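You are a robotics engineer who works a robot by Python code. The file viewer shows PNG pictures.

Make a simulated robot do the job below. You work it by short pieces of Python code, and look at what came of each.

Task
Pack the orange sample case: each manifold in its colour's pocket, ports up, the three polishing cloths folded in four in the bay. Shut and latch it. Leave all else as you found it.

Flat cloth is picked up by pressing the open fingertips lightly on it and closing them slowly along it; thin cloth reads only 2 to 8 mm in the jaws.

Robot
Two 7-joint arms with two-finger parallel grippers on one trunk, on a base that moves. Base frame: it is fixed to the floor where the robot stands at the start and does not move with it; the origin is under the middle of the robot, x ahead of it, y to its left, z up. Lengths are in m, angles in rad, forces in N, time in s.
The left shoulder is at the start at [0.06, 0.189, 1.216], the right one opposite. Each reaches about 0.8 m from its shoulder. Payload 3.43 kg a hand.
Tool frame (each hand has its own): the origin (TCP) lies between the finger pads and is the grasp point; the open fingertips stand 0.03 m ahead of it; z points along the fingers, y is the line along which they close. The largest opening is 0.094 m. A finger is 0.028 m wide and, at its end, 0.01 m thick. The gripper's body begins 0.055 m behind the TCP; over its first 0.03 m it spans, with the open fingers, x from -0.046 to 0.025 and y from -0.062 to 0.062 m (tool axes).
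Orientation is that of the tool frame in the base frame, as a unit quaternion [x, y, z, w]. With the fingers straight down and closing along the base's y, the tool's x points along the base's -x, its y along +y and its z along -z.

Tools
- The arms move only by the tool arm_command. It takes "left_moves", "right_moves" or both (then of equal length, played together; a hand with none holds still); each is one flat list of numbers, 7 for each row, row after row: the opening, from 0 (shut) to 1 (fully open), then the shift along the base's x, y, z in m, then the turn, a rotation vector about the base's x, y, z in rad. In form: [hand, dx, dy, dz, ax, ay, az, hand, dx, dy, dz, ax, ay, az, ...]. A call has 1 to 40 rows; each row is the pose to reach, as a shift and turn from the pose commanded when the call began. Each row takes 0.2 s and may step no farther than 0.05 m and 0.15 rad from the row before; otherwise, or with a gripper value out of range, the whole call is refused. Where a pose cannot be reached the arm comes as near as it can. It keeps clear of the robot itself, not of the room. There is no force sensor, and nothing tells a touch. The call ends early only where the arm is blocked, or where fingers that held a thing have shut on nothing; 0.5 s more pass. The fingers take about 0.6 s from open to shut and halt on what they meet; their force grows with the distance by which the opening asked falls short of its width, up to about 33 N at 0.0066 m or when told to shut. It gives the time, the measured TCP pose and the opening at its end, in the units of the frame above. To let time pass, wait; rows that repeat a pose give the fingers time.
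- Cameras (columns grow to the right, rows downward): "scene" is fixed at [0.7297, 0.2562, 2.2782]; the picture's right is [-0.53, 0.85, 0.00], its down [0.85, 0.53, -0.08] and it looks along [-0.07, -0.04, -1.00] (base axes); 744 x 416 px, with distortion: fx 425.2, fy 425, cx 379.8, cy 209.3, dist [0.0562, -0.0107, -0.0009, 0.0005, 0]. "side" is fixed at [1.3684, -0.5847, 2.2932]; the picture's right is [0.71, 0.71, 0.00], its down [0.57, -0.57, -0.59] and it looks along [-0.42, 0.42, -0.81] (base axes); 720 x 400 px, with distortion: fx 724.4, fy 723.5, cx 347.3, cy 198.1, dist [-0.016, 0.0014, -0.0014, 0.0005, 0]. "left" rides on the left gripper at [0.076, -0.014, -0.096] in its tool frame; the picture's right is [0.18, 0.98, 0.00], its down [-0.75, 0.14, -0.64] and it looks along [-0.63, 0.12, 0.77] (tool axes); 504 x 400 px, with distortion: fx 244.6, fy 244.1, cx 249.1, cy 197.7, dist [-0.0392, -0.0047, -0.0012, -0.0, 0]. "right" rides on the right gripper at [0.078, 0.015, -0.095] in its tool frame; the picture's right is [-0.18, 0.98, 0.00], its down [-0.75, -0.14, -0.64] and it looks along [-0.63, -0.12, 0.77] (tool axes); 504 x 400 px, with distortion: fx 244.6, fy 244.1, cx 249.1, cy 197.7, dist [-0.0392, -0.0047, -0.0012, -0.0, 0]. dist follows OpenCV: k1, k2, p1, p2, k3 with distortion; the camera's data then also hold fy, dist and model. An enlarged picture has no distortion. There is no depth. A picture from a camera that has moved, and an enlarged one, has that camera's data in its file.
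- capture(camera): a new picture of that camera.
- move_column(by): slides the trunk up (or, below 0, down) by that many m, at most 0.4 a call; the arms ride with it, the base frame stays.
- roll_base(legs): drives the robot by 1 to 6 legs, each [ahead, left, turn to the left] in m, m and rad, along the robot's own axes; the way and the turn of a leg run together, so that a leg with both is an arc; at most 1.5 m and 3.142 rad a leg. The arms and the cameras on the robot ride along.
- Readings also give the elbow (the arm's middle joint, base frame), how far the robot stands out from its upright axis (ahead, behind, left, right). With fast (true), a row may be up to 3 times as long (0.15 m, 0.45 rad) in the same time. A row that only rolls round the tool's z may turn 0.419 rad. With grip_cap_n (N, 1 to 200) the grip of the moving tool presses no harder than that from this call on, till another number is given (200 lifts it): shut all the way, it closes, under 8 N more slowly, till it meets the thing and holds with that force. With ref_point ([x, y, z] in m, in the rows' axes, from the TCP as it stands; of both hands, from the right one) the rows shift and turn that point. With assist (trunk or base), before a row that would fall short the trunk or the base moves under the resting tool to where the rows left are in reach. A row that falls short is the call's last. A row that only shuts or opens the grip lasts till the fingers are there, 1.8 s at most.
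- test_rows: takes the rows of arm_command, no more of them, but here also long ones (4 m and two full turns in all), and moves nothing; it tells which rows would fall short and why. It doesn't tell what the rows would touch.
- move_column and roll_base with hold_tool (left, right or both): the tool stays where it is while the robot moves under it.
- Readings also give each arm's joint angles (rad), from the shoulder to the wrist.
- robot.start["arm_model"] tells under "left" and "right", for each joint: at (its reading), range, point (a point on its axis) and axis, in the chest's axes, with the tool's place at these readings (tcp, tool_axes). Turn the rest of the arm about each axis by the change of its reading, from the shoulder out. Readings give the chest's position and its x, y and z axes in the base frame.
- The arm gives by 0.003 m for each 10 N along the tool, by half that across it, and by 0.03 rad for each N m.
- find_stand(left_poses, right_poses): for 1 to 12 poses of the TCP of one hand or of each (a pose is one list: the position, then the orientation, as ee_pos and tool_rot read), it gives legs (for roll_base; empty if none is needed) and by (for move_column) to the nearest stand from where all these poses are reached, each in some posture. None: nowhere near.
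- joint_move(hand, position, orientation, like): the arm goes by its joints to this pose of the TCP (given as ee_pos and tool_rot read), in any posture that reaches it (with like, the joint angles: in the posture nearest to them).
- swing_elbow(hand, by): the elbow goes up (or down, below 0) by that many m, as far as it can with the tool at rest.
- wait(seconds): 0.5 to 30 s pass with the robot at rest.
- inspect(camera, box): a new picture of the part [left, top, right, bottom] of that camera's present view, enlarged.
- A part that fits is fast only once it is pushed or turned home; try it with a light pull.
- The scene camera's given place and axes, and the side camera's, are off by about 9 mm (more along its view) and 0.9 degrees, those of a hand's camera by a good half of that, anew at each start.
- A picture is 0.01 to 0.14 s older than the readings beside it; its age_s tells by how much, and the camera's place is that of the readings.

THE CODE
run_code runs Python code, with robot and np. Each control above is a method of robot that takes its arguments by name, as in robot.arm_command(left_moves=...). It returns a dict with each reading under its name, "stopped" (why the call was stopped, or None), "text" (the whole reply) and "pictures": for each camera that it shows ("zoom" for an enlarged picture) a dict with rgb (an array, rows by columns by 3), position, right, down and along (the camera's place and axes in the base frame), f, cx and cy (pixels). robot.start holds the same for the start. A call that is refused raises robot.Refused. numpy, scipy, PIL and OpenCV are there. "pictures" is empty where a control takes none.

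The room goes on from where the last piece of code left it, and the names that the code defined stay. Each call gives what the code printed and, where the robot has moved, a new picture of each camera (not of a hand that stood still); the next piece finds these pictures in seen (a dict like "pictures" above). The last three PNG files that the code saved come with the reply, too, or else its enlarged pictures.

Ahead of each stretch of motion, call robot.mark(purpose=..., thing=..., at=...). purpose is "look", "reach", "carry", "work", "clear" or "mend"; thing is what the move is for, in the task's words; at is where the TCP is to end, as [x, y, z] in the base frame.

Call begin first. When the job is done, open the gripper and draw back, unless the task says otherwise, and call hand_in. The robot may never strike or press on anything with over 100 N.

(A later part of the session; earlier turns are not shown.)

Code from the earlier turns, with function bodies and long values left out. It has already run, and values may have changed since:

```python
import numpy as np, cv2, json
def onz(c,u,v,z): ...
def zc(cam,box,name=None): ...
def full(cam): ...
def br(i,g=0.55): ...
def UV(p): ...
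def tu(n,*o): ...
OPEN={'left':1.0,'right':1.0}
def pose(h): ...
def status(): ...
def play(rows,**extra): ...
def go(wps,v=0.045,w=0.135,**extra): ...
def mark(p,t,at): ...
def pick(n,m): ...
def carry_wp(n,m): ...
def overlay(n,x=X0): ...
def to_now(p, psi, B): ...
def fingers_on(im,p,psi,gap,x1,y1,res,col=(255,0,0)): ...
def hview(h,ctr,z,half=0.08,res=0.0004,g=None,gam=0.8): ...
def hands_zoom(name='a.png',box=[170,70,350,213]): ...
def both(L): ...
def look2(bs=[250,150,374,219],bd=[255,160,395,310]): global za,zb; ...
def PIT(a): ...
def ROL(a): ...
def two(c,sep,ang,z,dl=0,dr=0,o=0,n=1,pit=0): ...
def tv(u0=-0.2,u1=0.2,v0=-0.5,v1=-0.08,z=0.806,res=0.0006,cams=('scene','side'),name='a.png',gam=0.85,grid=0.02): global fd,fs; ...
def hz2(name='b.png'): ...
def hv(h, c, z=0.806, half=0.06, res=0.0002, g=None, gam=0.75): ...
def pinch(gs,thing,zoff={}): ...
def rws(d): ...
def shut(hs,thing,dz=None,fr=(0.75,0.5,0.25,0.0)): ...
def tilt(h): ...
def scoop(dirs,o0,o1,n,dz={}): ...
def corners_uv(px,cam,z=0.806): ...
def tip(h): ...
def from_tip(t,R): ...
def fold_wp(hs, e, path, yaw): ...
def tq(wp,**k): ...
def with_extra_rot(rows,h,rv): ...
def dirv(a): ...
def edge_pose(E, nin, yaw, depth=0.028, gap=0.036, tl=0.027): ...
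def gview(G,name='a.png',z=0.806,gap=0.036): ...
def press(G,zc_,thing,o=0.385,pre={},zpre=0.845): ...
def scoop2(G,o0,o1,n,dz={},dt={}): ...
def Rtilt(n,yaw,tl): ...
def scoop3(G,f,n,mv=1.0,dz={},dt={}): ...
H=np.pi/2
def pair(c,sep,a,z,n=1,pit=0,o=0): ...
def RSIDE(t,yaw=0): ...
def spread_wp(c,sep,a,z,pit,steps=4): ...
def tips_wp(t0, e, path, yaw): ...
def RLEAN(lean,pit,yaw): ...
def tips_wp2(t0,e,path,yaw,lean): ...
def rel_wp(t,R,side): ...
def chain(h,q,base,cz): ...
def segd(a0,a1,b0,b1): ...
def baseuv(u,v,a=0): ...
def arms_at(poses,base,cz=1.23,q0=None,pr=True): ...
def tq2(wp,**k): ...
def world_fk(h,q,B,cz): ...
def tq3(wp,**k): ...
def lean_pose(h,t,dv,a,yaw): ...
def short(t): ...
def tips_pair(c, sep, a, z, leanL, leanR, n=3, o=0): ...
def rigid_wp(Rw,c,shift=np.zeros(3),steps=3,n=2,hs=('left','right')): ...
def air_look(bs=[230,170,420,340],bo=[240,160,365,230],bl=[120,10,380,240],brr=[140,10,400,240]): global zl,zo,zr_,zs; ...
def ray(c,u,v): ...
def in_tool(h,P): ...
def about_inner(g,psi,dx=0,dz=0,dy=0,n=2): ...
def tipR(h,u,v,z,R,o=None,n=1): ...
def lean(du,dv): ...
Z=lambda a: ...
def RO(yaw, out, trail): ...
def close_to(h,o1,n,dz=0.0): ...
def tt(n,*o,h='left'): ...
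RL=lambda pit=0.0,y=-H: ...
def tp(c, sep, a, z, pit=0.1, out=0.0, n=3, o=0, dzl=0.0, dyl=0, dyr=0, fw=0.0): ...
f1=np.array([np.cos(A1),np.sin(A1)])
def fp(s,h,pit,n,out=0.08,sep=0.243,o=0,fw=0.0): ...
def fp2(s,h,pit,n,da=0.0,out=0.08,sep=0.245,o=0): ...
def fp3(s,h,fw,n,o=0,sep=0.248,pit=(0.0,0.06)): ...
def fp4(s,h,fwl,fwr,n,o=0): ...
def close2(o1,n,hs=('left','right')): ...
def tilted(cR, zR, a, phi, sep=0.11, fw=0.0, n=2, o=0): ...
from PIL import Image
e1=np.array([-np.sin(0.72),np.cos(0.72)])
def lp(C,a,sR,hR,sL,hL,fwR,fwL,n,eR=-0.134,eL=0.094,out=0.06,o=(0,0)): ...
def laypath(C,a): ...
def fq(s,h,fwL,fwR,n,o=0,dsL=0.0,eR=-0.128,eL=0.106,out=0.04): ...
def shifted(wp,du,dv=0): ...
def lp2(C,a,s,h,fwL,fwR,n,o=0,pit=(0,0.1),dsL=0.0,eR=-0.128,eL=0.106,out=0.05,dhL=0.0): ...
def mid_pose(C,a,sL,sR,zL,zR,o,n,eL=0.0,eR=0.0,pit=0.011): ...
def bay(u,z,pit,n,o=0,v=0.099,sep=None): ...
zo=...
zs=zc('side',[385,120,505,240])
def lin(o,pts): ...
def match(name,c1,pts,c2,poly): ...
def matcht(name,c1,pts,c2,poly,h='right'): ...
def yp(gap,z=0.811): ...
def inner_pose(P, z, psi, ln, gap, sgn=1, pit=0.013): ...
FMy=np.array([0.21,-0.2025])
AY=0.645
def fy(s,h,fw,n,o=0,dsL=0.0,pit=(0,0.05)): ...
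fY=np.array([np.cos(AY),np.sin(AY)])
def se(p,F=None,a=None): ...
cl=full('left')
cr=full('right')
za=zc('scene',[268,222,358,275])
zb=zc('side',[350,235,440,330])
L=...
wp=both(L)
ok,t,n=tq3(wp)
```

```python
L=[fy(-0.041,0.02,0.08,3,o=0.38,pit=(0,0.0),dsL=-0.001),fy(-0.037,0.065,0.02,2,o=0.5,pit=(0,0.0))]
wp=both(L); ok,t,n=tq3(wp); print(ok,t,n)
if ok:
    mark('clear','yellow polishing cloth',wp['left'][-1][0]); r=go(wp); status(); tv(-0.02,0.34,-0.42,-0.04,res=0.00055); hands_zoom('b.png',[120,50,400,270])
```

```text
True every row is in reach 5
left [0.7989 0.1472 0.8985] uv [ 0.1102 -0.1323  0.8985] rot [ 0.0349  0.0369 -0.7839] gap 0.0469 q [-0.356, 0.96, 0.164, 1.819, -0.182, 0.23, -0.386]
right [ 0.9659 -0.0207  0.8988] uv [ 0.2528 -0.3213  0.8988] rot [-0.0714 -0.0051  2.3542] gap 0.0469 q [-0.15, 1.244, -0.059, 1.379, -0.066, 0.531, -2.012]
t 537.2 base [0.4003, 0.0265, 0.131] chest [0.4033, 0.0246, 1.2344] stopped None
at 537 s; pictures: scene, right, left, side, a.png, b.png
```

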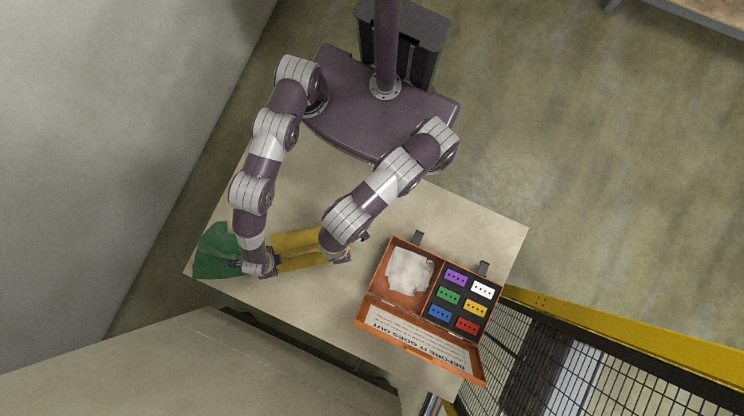

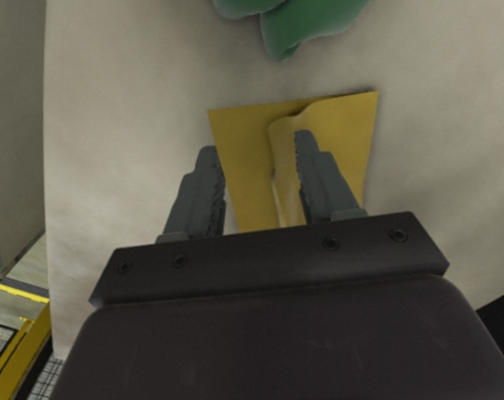

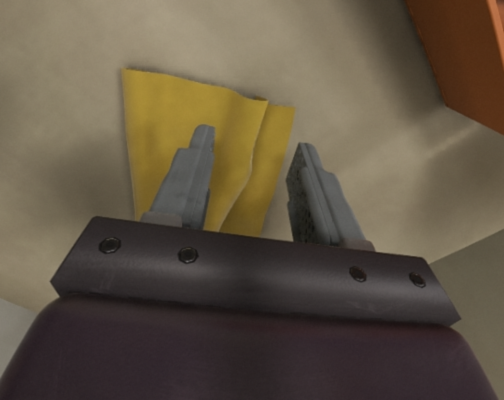

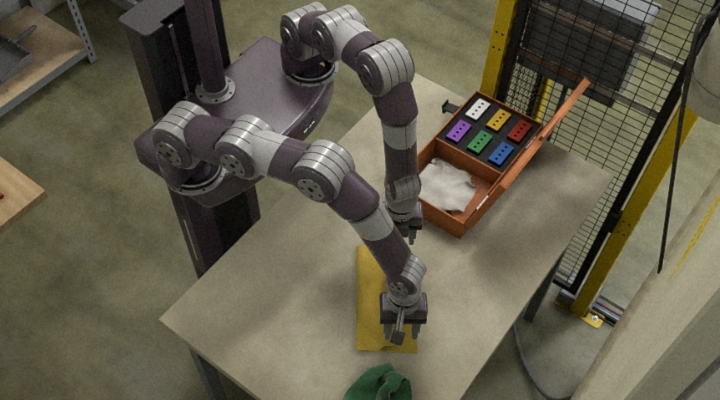

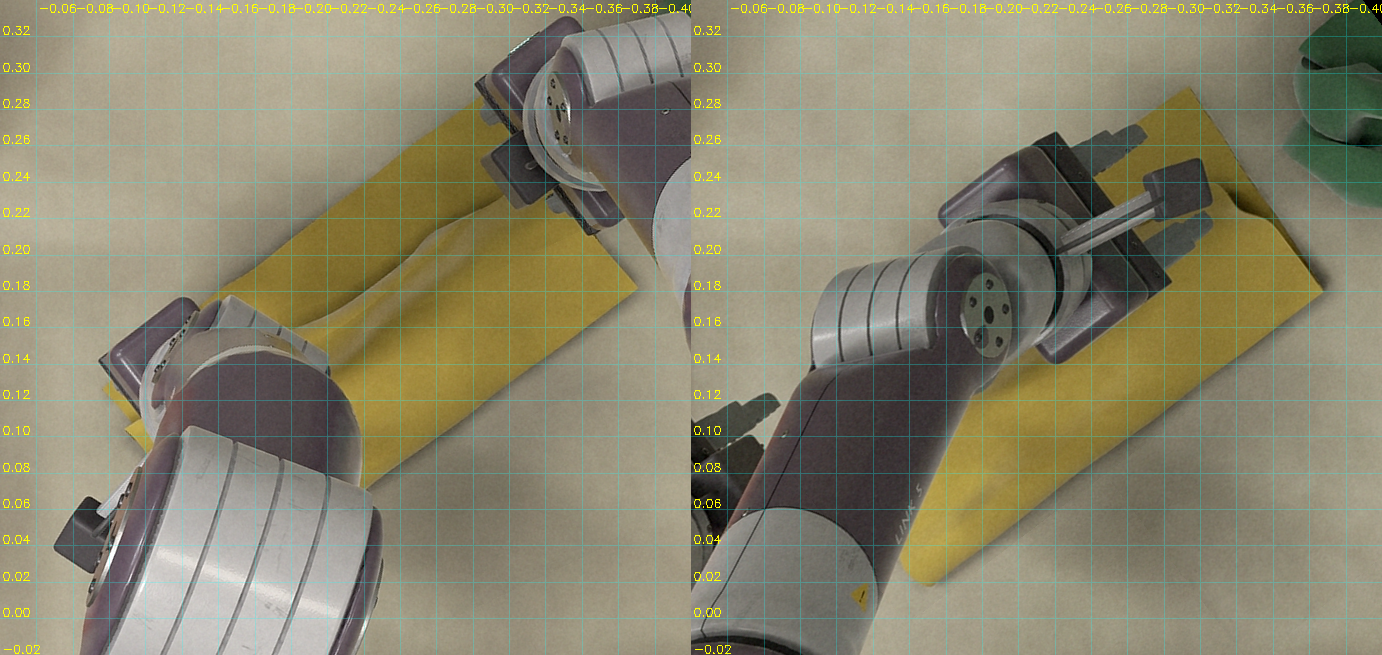

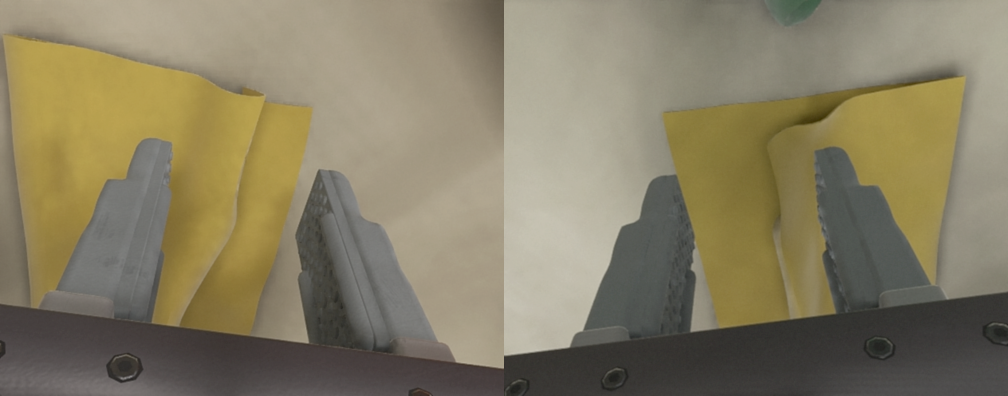

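```python
zr_=zc('right',[245,85,335,240]); zl=zc('left',[205,80,305,240]); za=zc('scene',[275,232,335,270])
Image.fromarray(br(np.hstack([zl['rgb'],zr_['rgb']]),0.7)).save('a.png'); Image.fromarray(br(za['rgb'],0.75)).save('b.png')
zr2=zc('right',[250,90,330,150]); zl2=zc('left',[230,80,300,135]); Image.fromarray(br(np.hstack([zl2['rgb'][:376],zr2['rgb'][:376]]),0.7)).save('c.png')
```

```text
at 537 s; pictures: a.png, b.png, c.png
```

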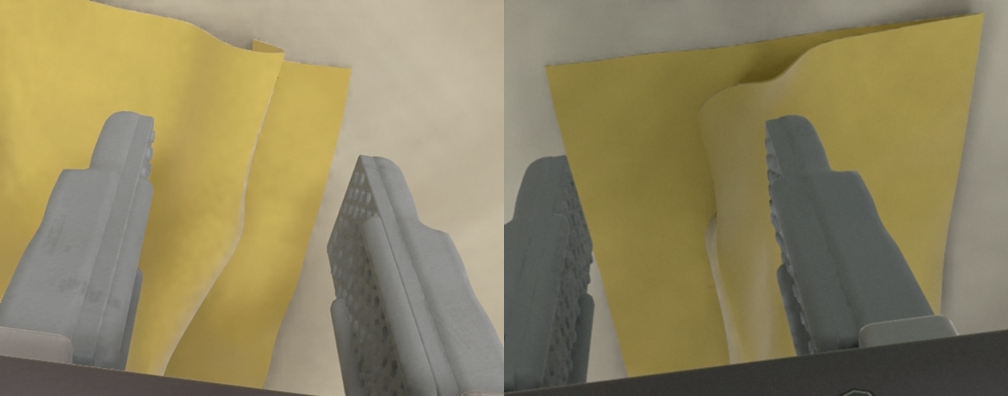

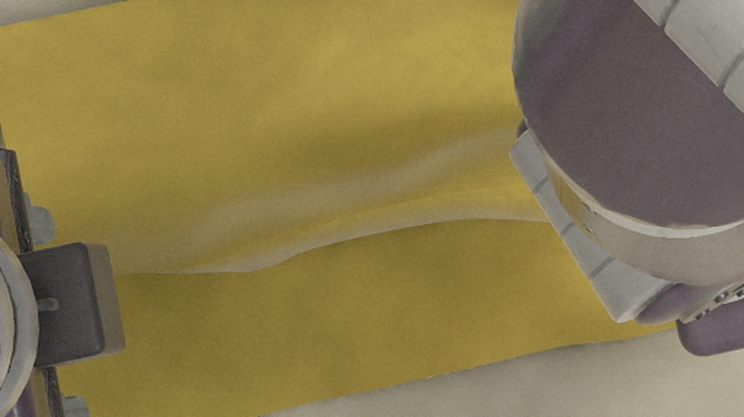

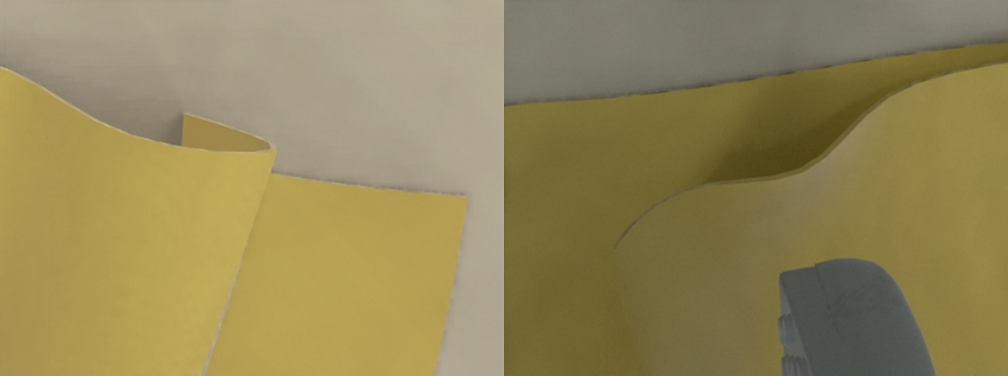

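```python
aS=0.657; eS=np.array([-np.sin(aS),np.cos(aS)])
G={}
for h,E,yw in (('left',np.array([0.126,-0.097])-0.017*eS,aS-H),('right',np.array([0.292,-0.312])+0.017*eS,aS+H)):
    p,R,n_=edge_pose(E,aS+np.pi,yw,depth=0.033,gap=0.041,tl=0.02); G[h]=(p,PIT(0.011)*R,n_)
zc_={'left':0.833,'right':0.8312}; pre={'left':0.019,'right':0.0}; wp={}
for h,(p,R,n_) in G.items():
    k=pre[h]; wp[h]=[([*(p-k*n_)[:2],0.862],R,0.44,2),([*(p-k*n_)[:2],zc_[h]+0.006],R,0.44,2),([*p[:2],zc_[h]+0.005],R,0.44,2),([*p[:2],zc_[h]],R,0.44,1)]
ok,t,n=tq3(wp); print(ok,t,n)
if ok:
    mark('mend','yellow polishing cloth',wp['left'][-1][0]); r=go(wp); status(); print(tilt('left'),tilt('right')); hands_zoom('b.png')
```

```text
True every row is in reach 7
left [0.8123 0.1644 0.8346] uv [ 0.1258 -0.117   0.8346] rot [-0.0123 -0.0021 -0.7796] gap 0.0409 q [-0.276, 1.155, 0.175, 1.665, 0.075, 0.147, -0.712]
right [ 0.9817 -0.0031  0.8348] uv [ 0.2709 -0.306   0.8348] rot [-0.      0.023   2.3638] gap 0.0409 q [-0.166, 1.543, -0.11, 1.018, -0.021, 0.702, -2.047]
t 538.9 base [0.4003, 0.0265, 0.131] chest [0.4016, 0.025, 1.2345] stopped None
[-0.0043 -0.0114] [-0.009  -0.0156]
at 539 s; pictures: scene, right, left, side, b.png
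```

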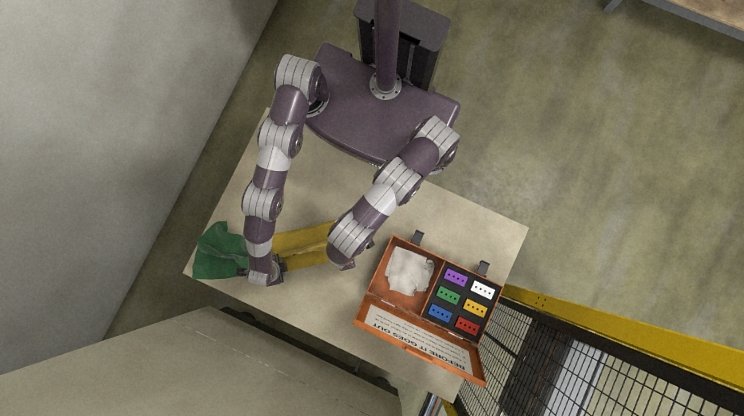

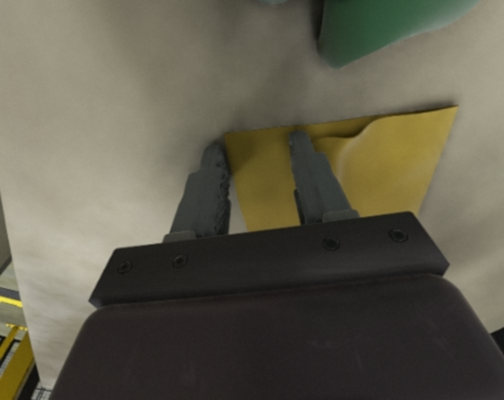

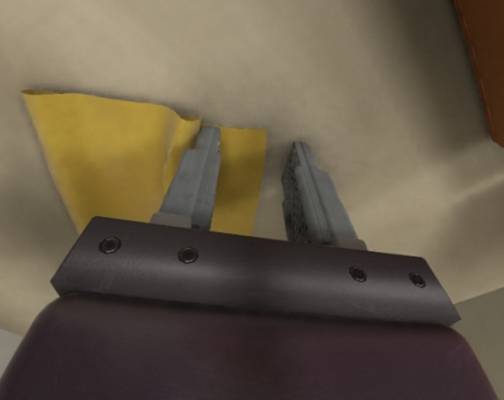

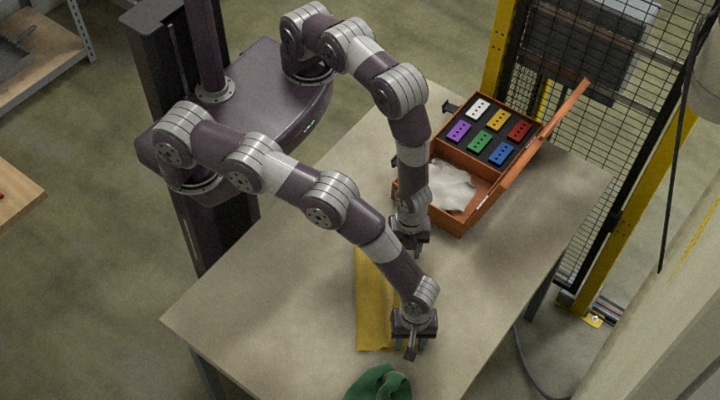

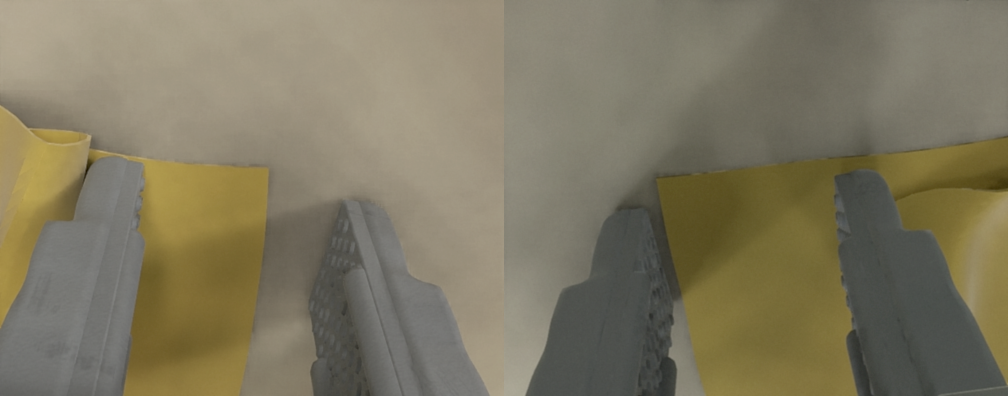

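```python
mark('mend','yellow polishing cloth',pose('left')[0]+G['left'][2]*0.02)
r=scoop3(G,0.4,4,dz={'left':-0.0008,'right':0.0006}); hands_zoom('b.png')
```

```text
gaps {'left': 0.0168, 'right': 0.0156} z {'left': 0.8348, 'right': 0.8353} 540.2
at 540 s; pictures: scene, right, left, side, b.png
```

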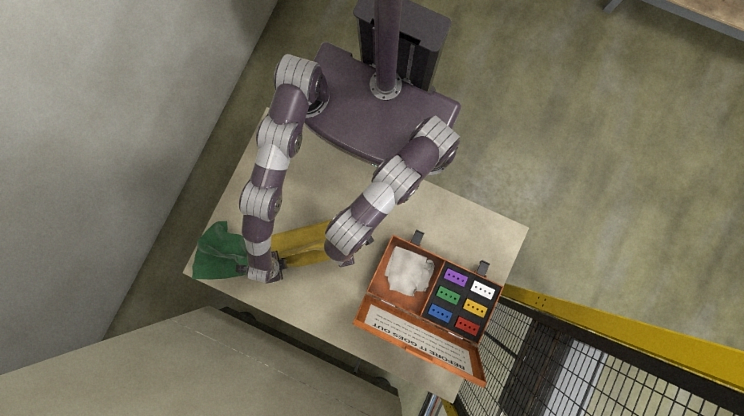

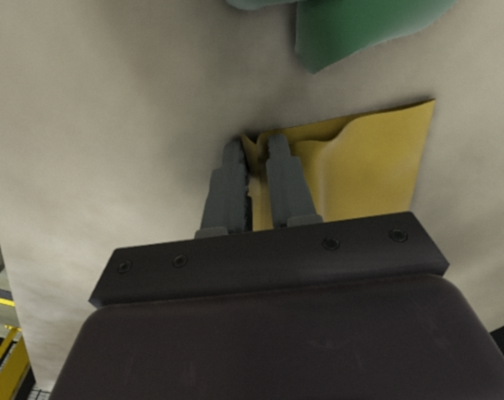

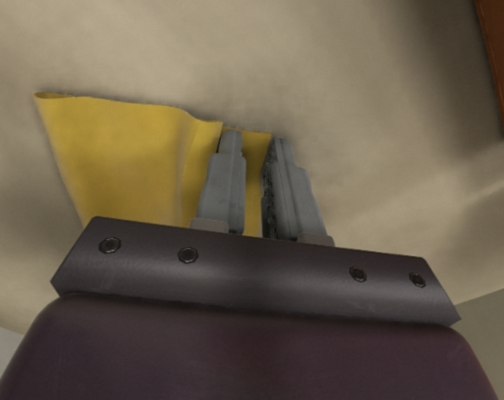

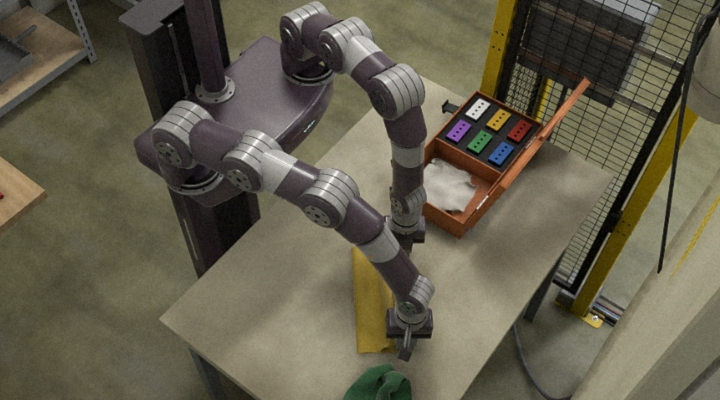

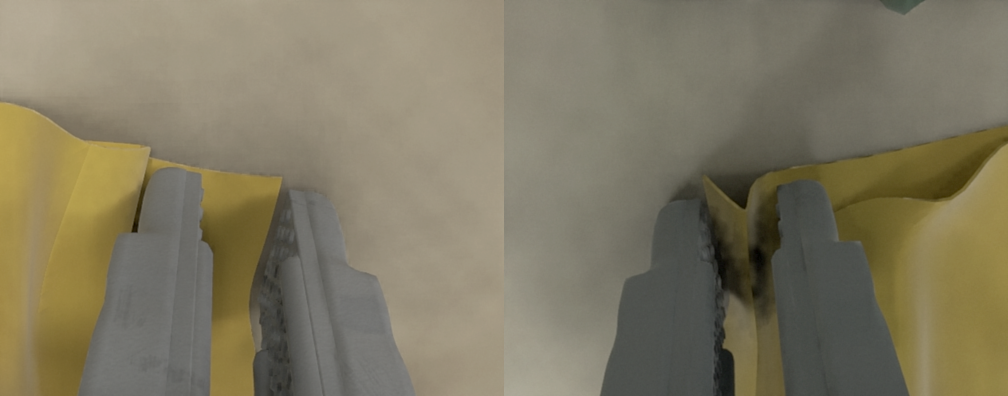

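```python
nS=G['left'][2]; pl0,Rl0=pose('left'); pr0,Rr0=pose('right')
Rl1=PIT(0.011)*Rtilt(nS,aS-H,0.006)
# left: rise 5 mm, open toward the inside, then press; right: shut
rv=(Rl1*G['left'][1].inv()).as_rotvec()
rowsL=[[0.2,0,0,0.007,*rv*0.5],[0.32,*(nS[:2]*0.005),0.007,*rv],[0.44,*(nS[:2]*0.0105),0.007,*rv],[0.44,*(nS[:2]*0.0105),0.003,*rv],[0.44,*(nS[:2]*0.0105),0.0,*rv]]
o0=OPEN['right']; nR=G['right'][2]
rowsR=[[o0*(1-min(k,3)/3),*(nR[:2]*o0*0.047*min(k,3)/3),0,0,0,0] for k in range(1,6)]
r=play({'left':np.array(rowsL),'right':np.array(rowsR)}); status(); print(tilt('left')); hands_zoom('b.png')
```

```text
left [0.7964 0.148  0.8352] uv [ 0.1079 -0.1311  0.8352] rot [ 0.0041 -0.0082 -0.777 ] gap 0.0417 q [-0.335, 1.129, 0.199, 1.717, -0.037, 0.086, -0.541]
right [ 0.9682 -0.0175  0.8355] uv [ 0.2555 -0.3185  0.8355] rot [-0.0051  0.0204  2.3646] gap 0.0019 q [-0.147, 1.463, -0.065, 1.143, -0.028, 0.604, -2.059]
t 541.3 base [0.4003, 0.0265, 0.131] chest [0.402, 0.0248, 1.2344] stopped None
[ 0.0089 -0.0005]
at 541 s; pictures: scene, right, left, side, b.png
```

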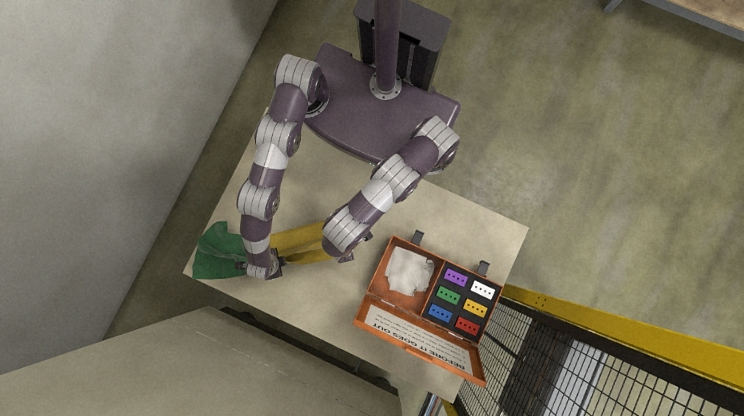

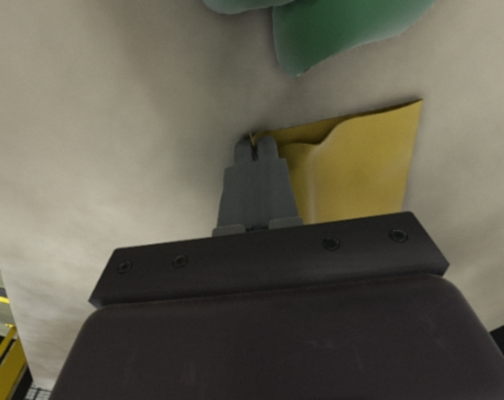

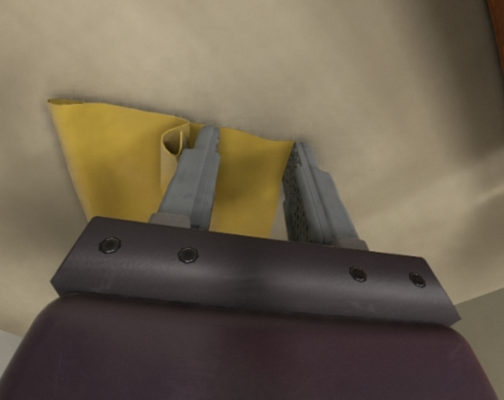

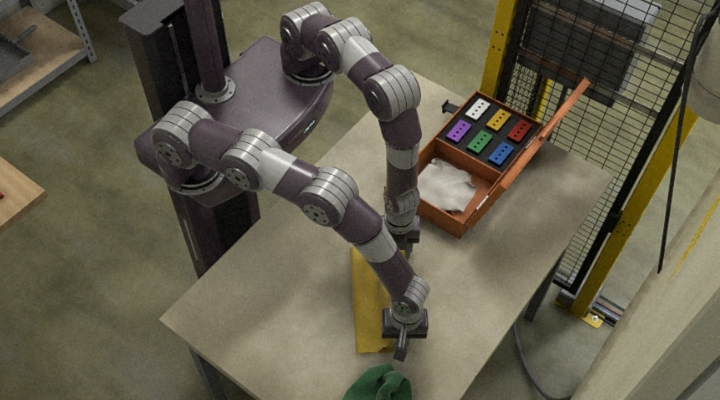

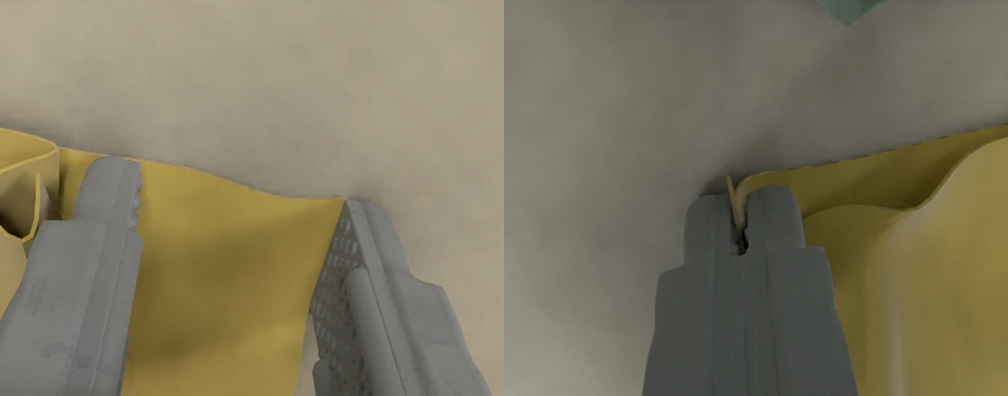

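```python
Gl={'left':G['left']}
r=scoop3(Gl,0.0,6); hands_zoom('b.png'); status()
```

```text
gaps {'left': 0.0021} z {'left': 0.8351} 542.9
left [0.7829 0.1335 0.8351] uv [ 0.0925 -0.1437  0.8351] rot [ 0.0082 -0.0103 -0.7796] gap 0.0021 q [-0.384, 1.103, 0.237, 1.738, -0.126, 0.049, -0.405]
right [ 0.9682 -0.0175  0.8355] uv [ 0.2555 -0.3185  0.8355] rot [-0.0051  0.0204  2.3646] gap 0.0019 q [-0.147, 1.463, -0.065, 1.143, -0.028, 0.606, -2.059]
t 542.9 base [0.4003, 0.0265, 0.131] chest [0.4019, 0.0248, 1.2342] stopped None
at 543 s; pictures: scene, left, side, b.png
```

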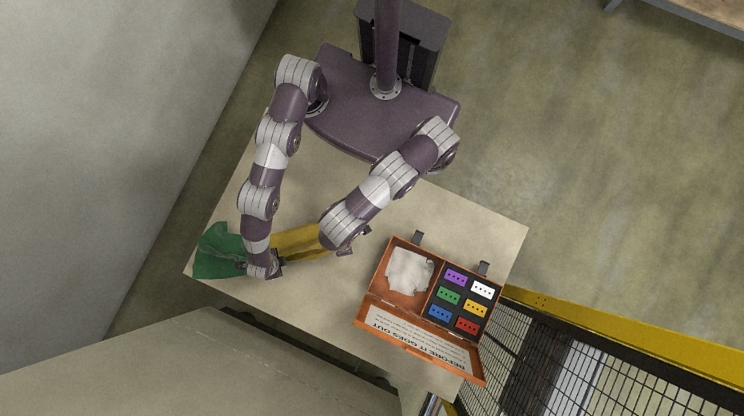

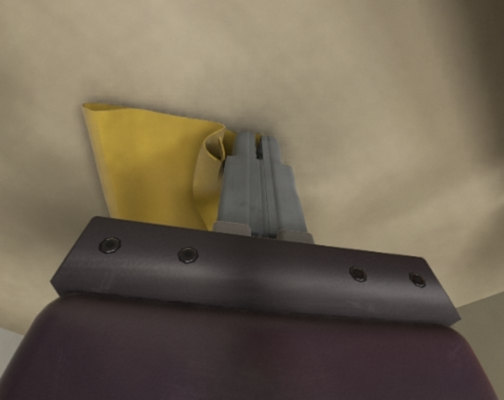

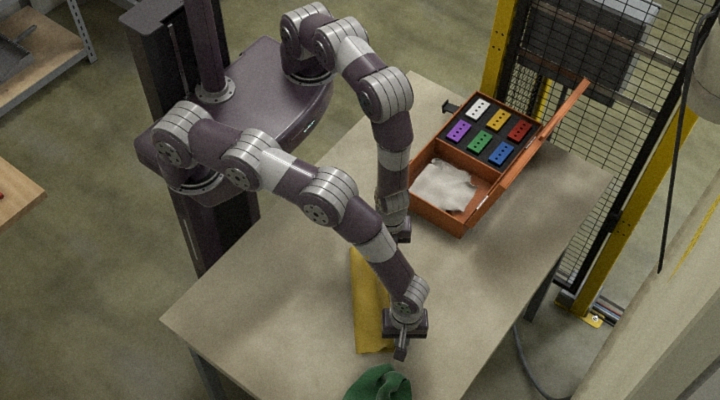

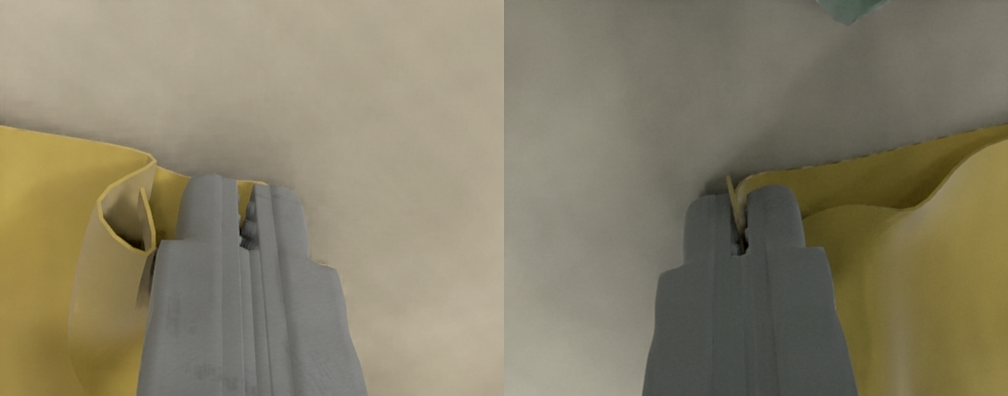

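```python
L=[tp((0.174,-0.231),0.239,0.74,0.86,(0.02,0.05),out=0.02,n=2,dyl=-0.06,dyr=-0.06),tp((0.165,-0.235),0.238,0.72,0.93,(0.04,0.1),out=0.04,n=2)]
wp=both(L); ok,t,n=tq3(wp); print(ok,t,n)
if ok:
    mark('mend','yellow polishing cloth',wp['left'][-1][0]); r=go(wp); status(); air_look(bs=[290,180,480,370],bo=[240,195,385,285])
```

```text
True every row is in reach 4
left [0.775  0.1286 0.9577] uv [ 0.084  -0.1474  0.9577] rot [ 0.0307  0.002  -0.7175] gap 0.0019 q [-0.417, 0.738, 0.195, 1.977, -0.134, 0.23, -0.305]
right [ 0.9519 -0.0252  0.957 ] uv [ 0.2383 -0.3239  0.957 ] rot [-0.1581 -0.0441  2.423 ] gap 0.0019 q [-0.155, 1.004, 0.012, 1.576, -0.115, 0.433, -2.035]
t 544.8 base [0.4003, 0.0265, 0.131] chest [0.4023, 0.0247, 1.2344] stopped None
at 545 s; pictures: scene, right, left, side, a.png, b.png
```

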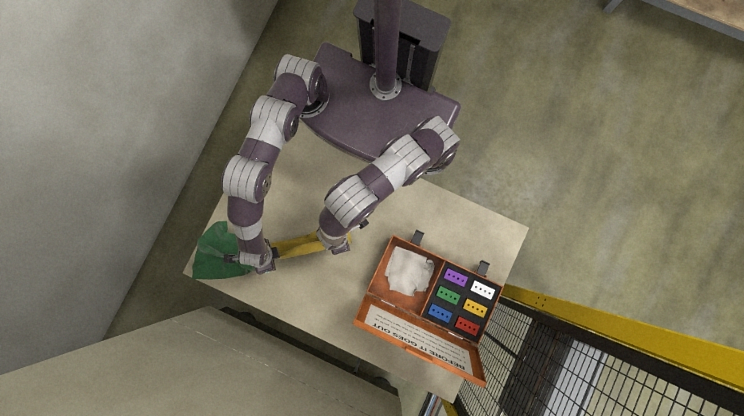

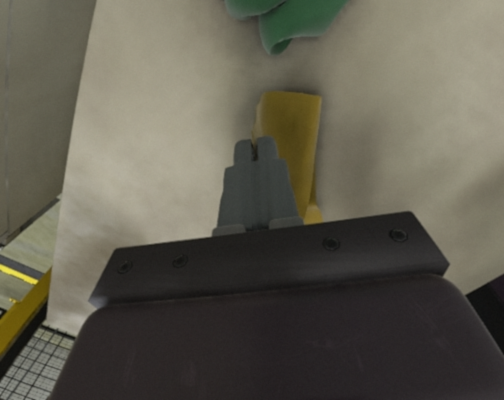

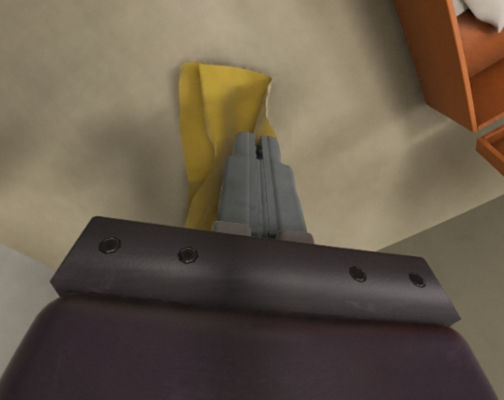

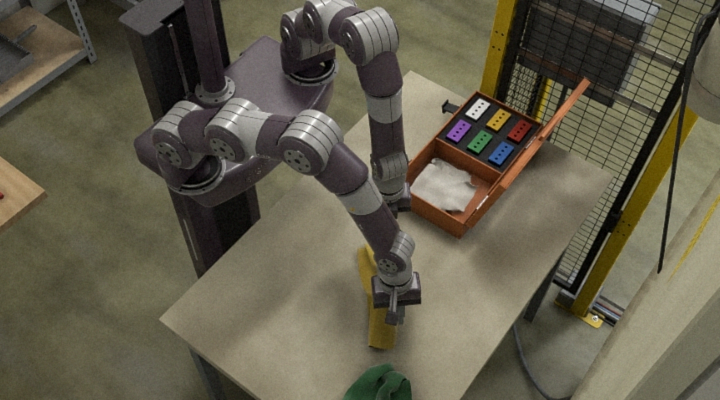

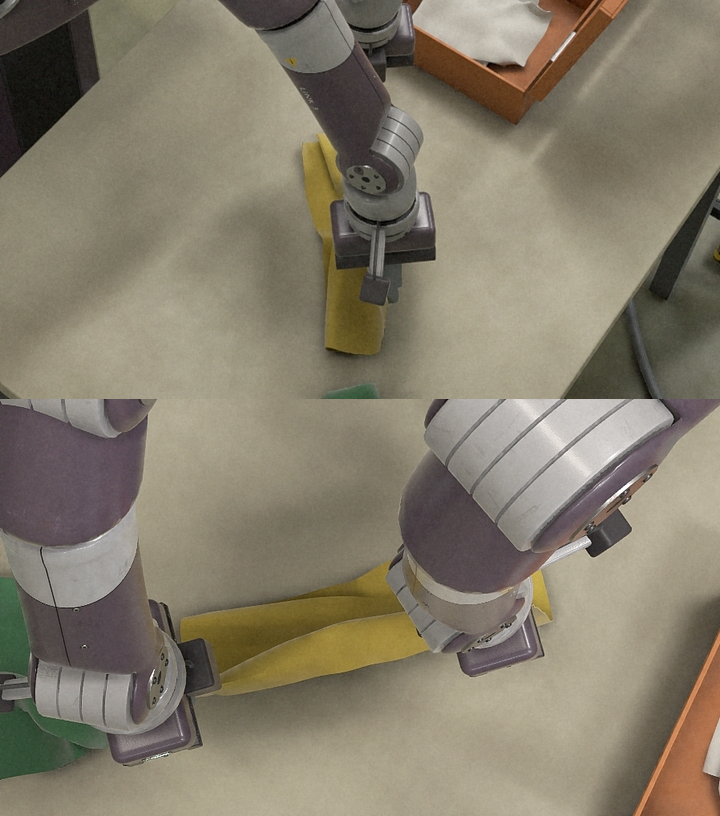

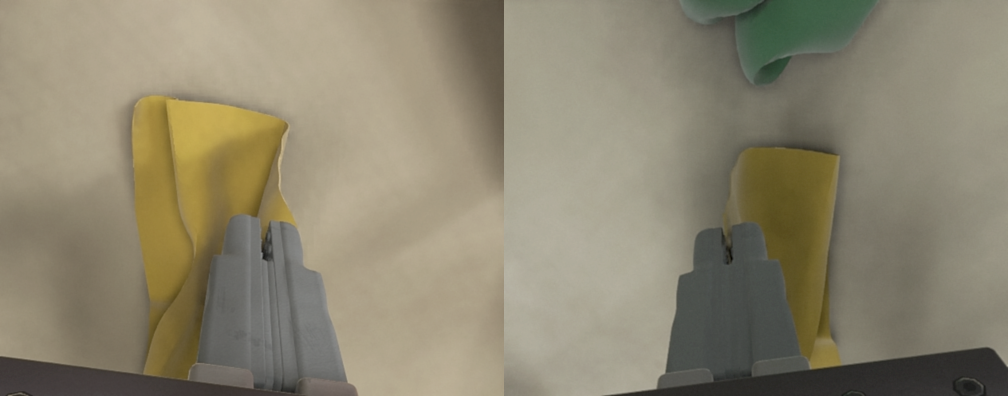

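```python
L=[tp((0.15,-0.24),0.238,0.72,1.03,(0.06,0.16),out=0.06,n=2),tp((0.135,-0.25),0.238,0.72,1.11,(0.08,0.2),out=0.08,n=2)]
wp=both(L); ok,t,n=tq3(wp); print(ok,t,n)
if ok:
    mark('mend','yellow polishing cloth',wp['left'][-1][0]); r=go(wp); status(); air_look(bs=[290,180,480,370],bo=[240,190,385,280])
```

```text
True every row is in reach 5
left [0.7505 0.1107 1.1391] uv [ 0.0573 -0.1618  1.1391] rot [ 0.0675  0.0082 -0.7154] gap 0.0019 q [-0.511, 0.3, 0.024, 2.101, -0.101, 0.726, -0.264]
right [ 0.9237 -0.0432  1.1385] uv [ 0.208  -0.3379  1.1385] rot [-0.3217 -0.0804  2.4127] gap 0.0021 q [-0.159, 0.513, -0.04, 1.854, -0.185, 0.585, -1.991]
t 546.9 base [0.4002, 0.0265, 0.131] chest [0.4024, 0.0247, 1.2343] stopped None
at 547 s; pictures: scene, right, left, side, a.png, b.png
```

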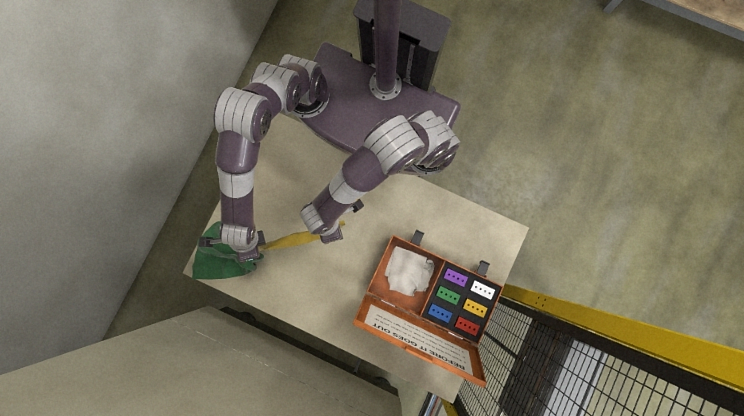

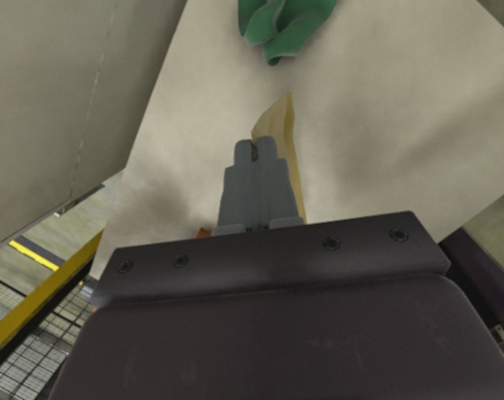

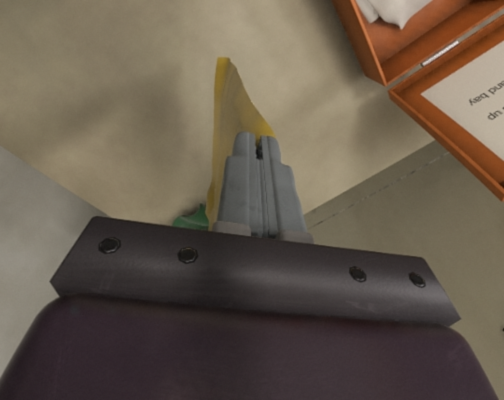

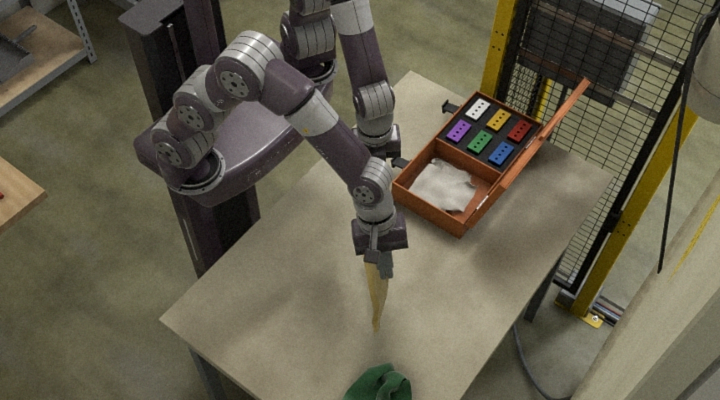

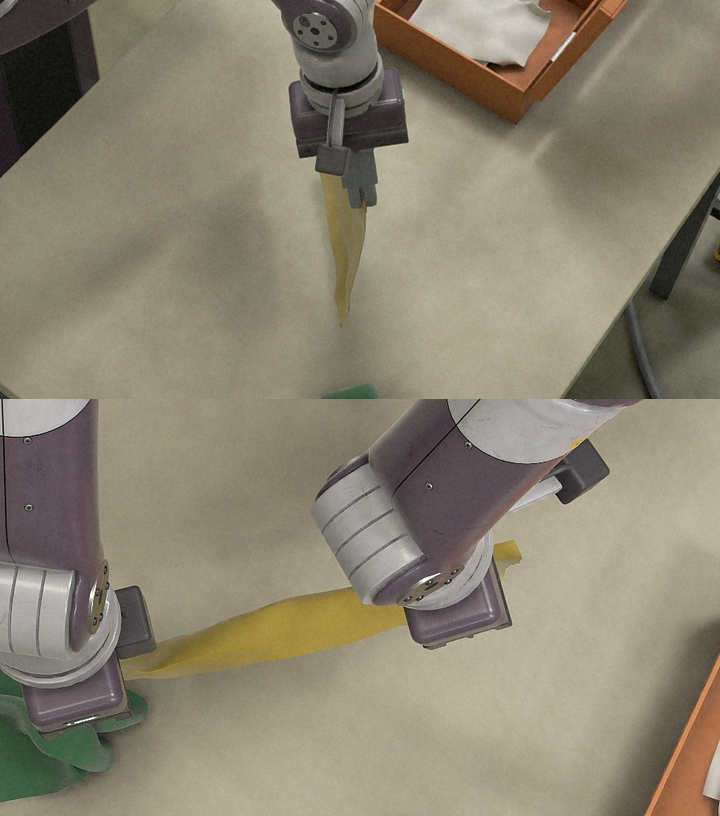

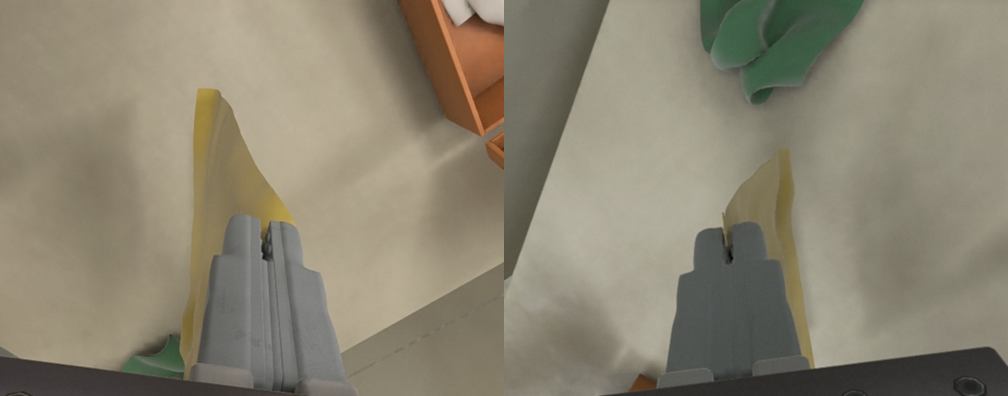

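```python
BL=tu('bottom left',(zo,517,540-399),(zl,198,89)); tu('bottom left crease',(zo,522,558-399),(zl,219,89))
BR=tu('bottom right',(zs,341,327),(zr_,283,149))
c0=np.array([0.135,-0.25])
for n,p in (('BL',BL),('BR',BR),('tl',UV(tip('left'))),('tr',UV(tip('right')))): print(n,round((p[:2]-c0)@e1,3),round((p[:2]-c0)@f1,3),round(p[2],3))
zl2=zc('left',[200,95,330,240]); zr2=zc('right',[195,95,325,240]); Image.fromarray(br(np.hstack([zl2['rgb'],zr2['rgb']]),0.7)).save('a.png')
```

```text
bottom left [ 0.0267 -0.168   0.8837] [0.001, 0.001]
bottom left crease [ 0.0369 -0.1577  0.8803] [0.0009, 0.0009]
bottom right [ 0.2181 -0.3649  0.8866] [0.0024, 0.0024]
BL 0.133 -0.027 0.884
BR -0.141 -0.013 0.887
tl 0.118 0.001 1.109
tr -0.12 0.001 1.109
at 550 s; pictures: a.png
```

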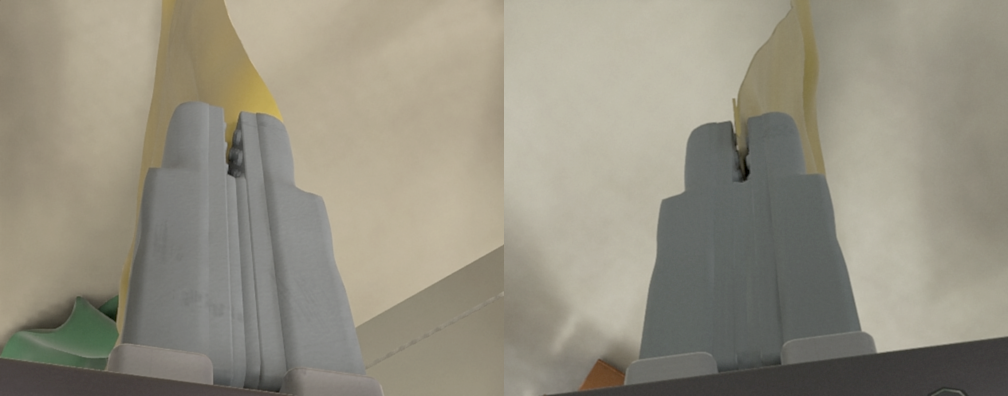

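```python
CC=np.array([0.178,-0.215])
L=[fp(-0.07,0.255,(0.06,0.16),2,sep=0.239),fp(-0.05,0.22,(0.05,0.16),2,sep=0.24),fp(0.01,0.172,(0.05,0.18),3,sep=0.24),fp(0.092,0.118,(0.05,0.22),4,sep=0.24),fp(0.068,0.098,(0.05,0.18),2,sep=0.24)]
wp=both(L); ok,t,n=tq3(wp); print(ok,t,n)
if ok:
    mark('work','yellow polishing cloth',wp['left'][-1][0]); r=go(wp); status(); tv(0.0,0.38,-0.4,-0.02,res=0.00055); hands_zoom('b.png',[100,40,440,290])
```

```text
True every row is in reach 13
left [0.83   0.2022 0.9327] uv [ 0.1485 -0.082   0.9327] rot [ 0.0572  0.0347 -0.7091] gap 0.0019 q [-0.215, 0.869, 0.197, 1.747, -0.187, 0.347, -0.456]
right [1.0041 0.0479 0.9316] uv [ 0.3    -0.2586  0.9316] rot [-0.3058 -0.0829  2.4077] gap 0.0021 q [-0.281, 1.206, 0.002, 1.229, -0.253, 0.501, -1.798]
t 552.6 base [0.4003, 0.0265, 0.131] chest [0.4028, 0.0248, 1.2344] stopped None
at 553 s; pictures: scene, right, left, side, a.png, b.png
```

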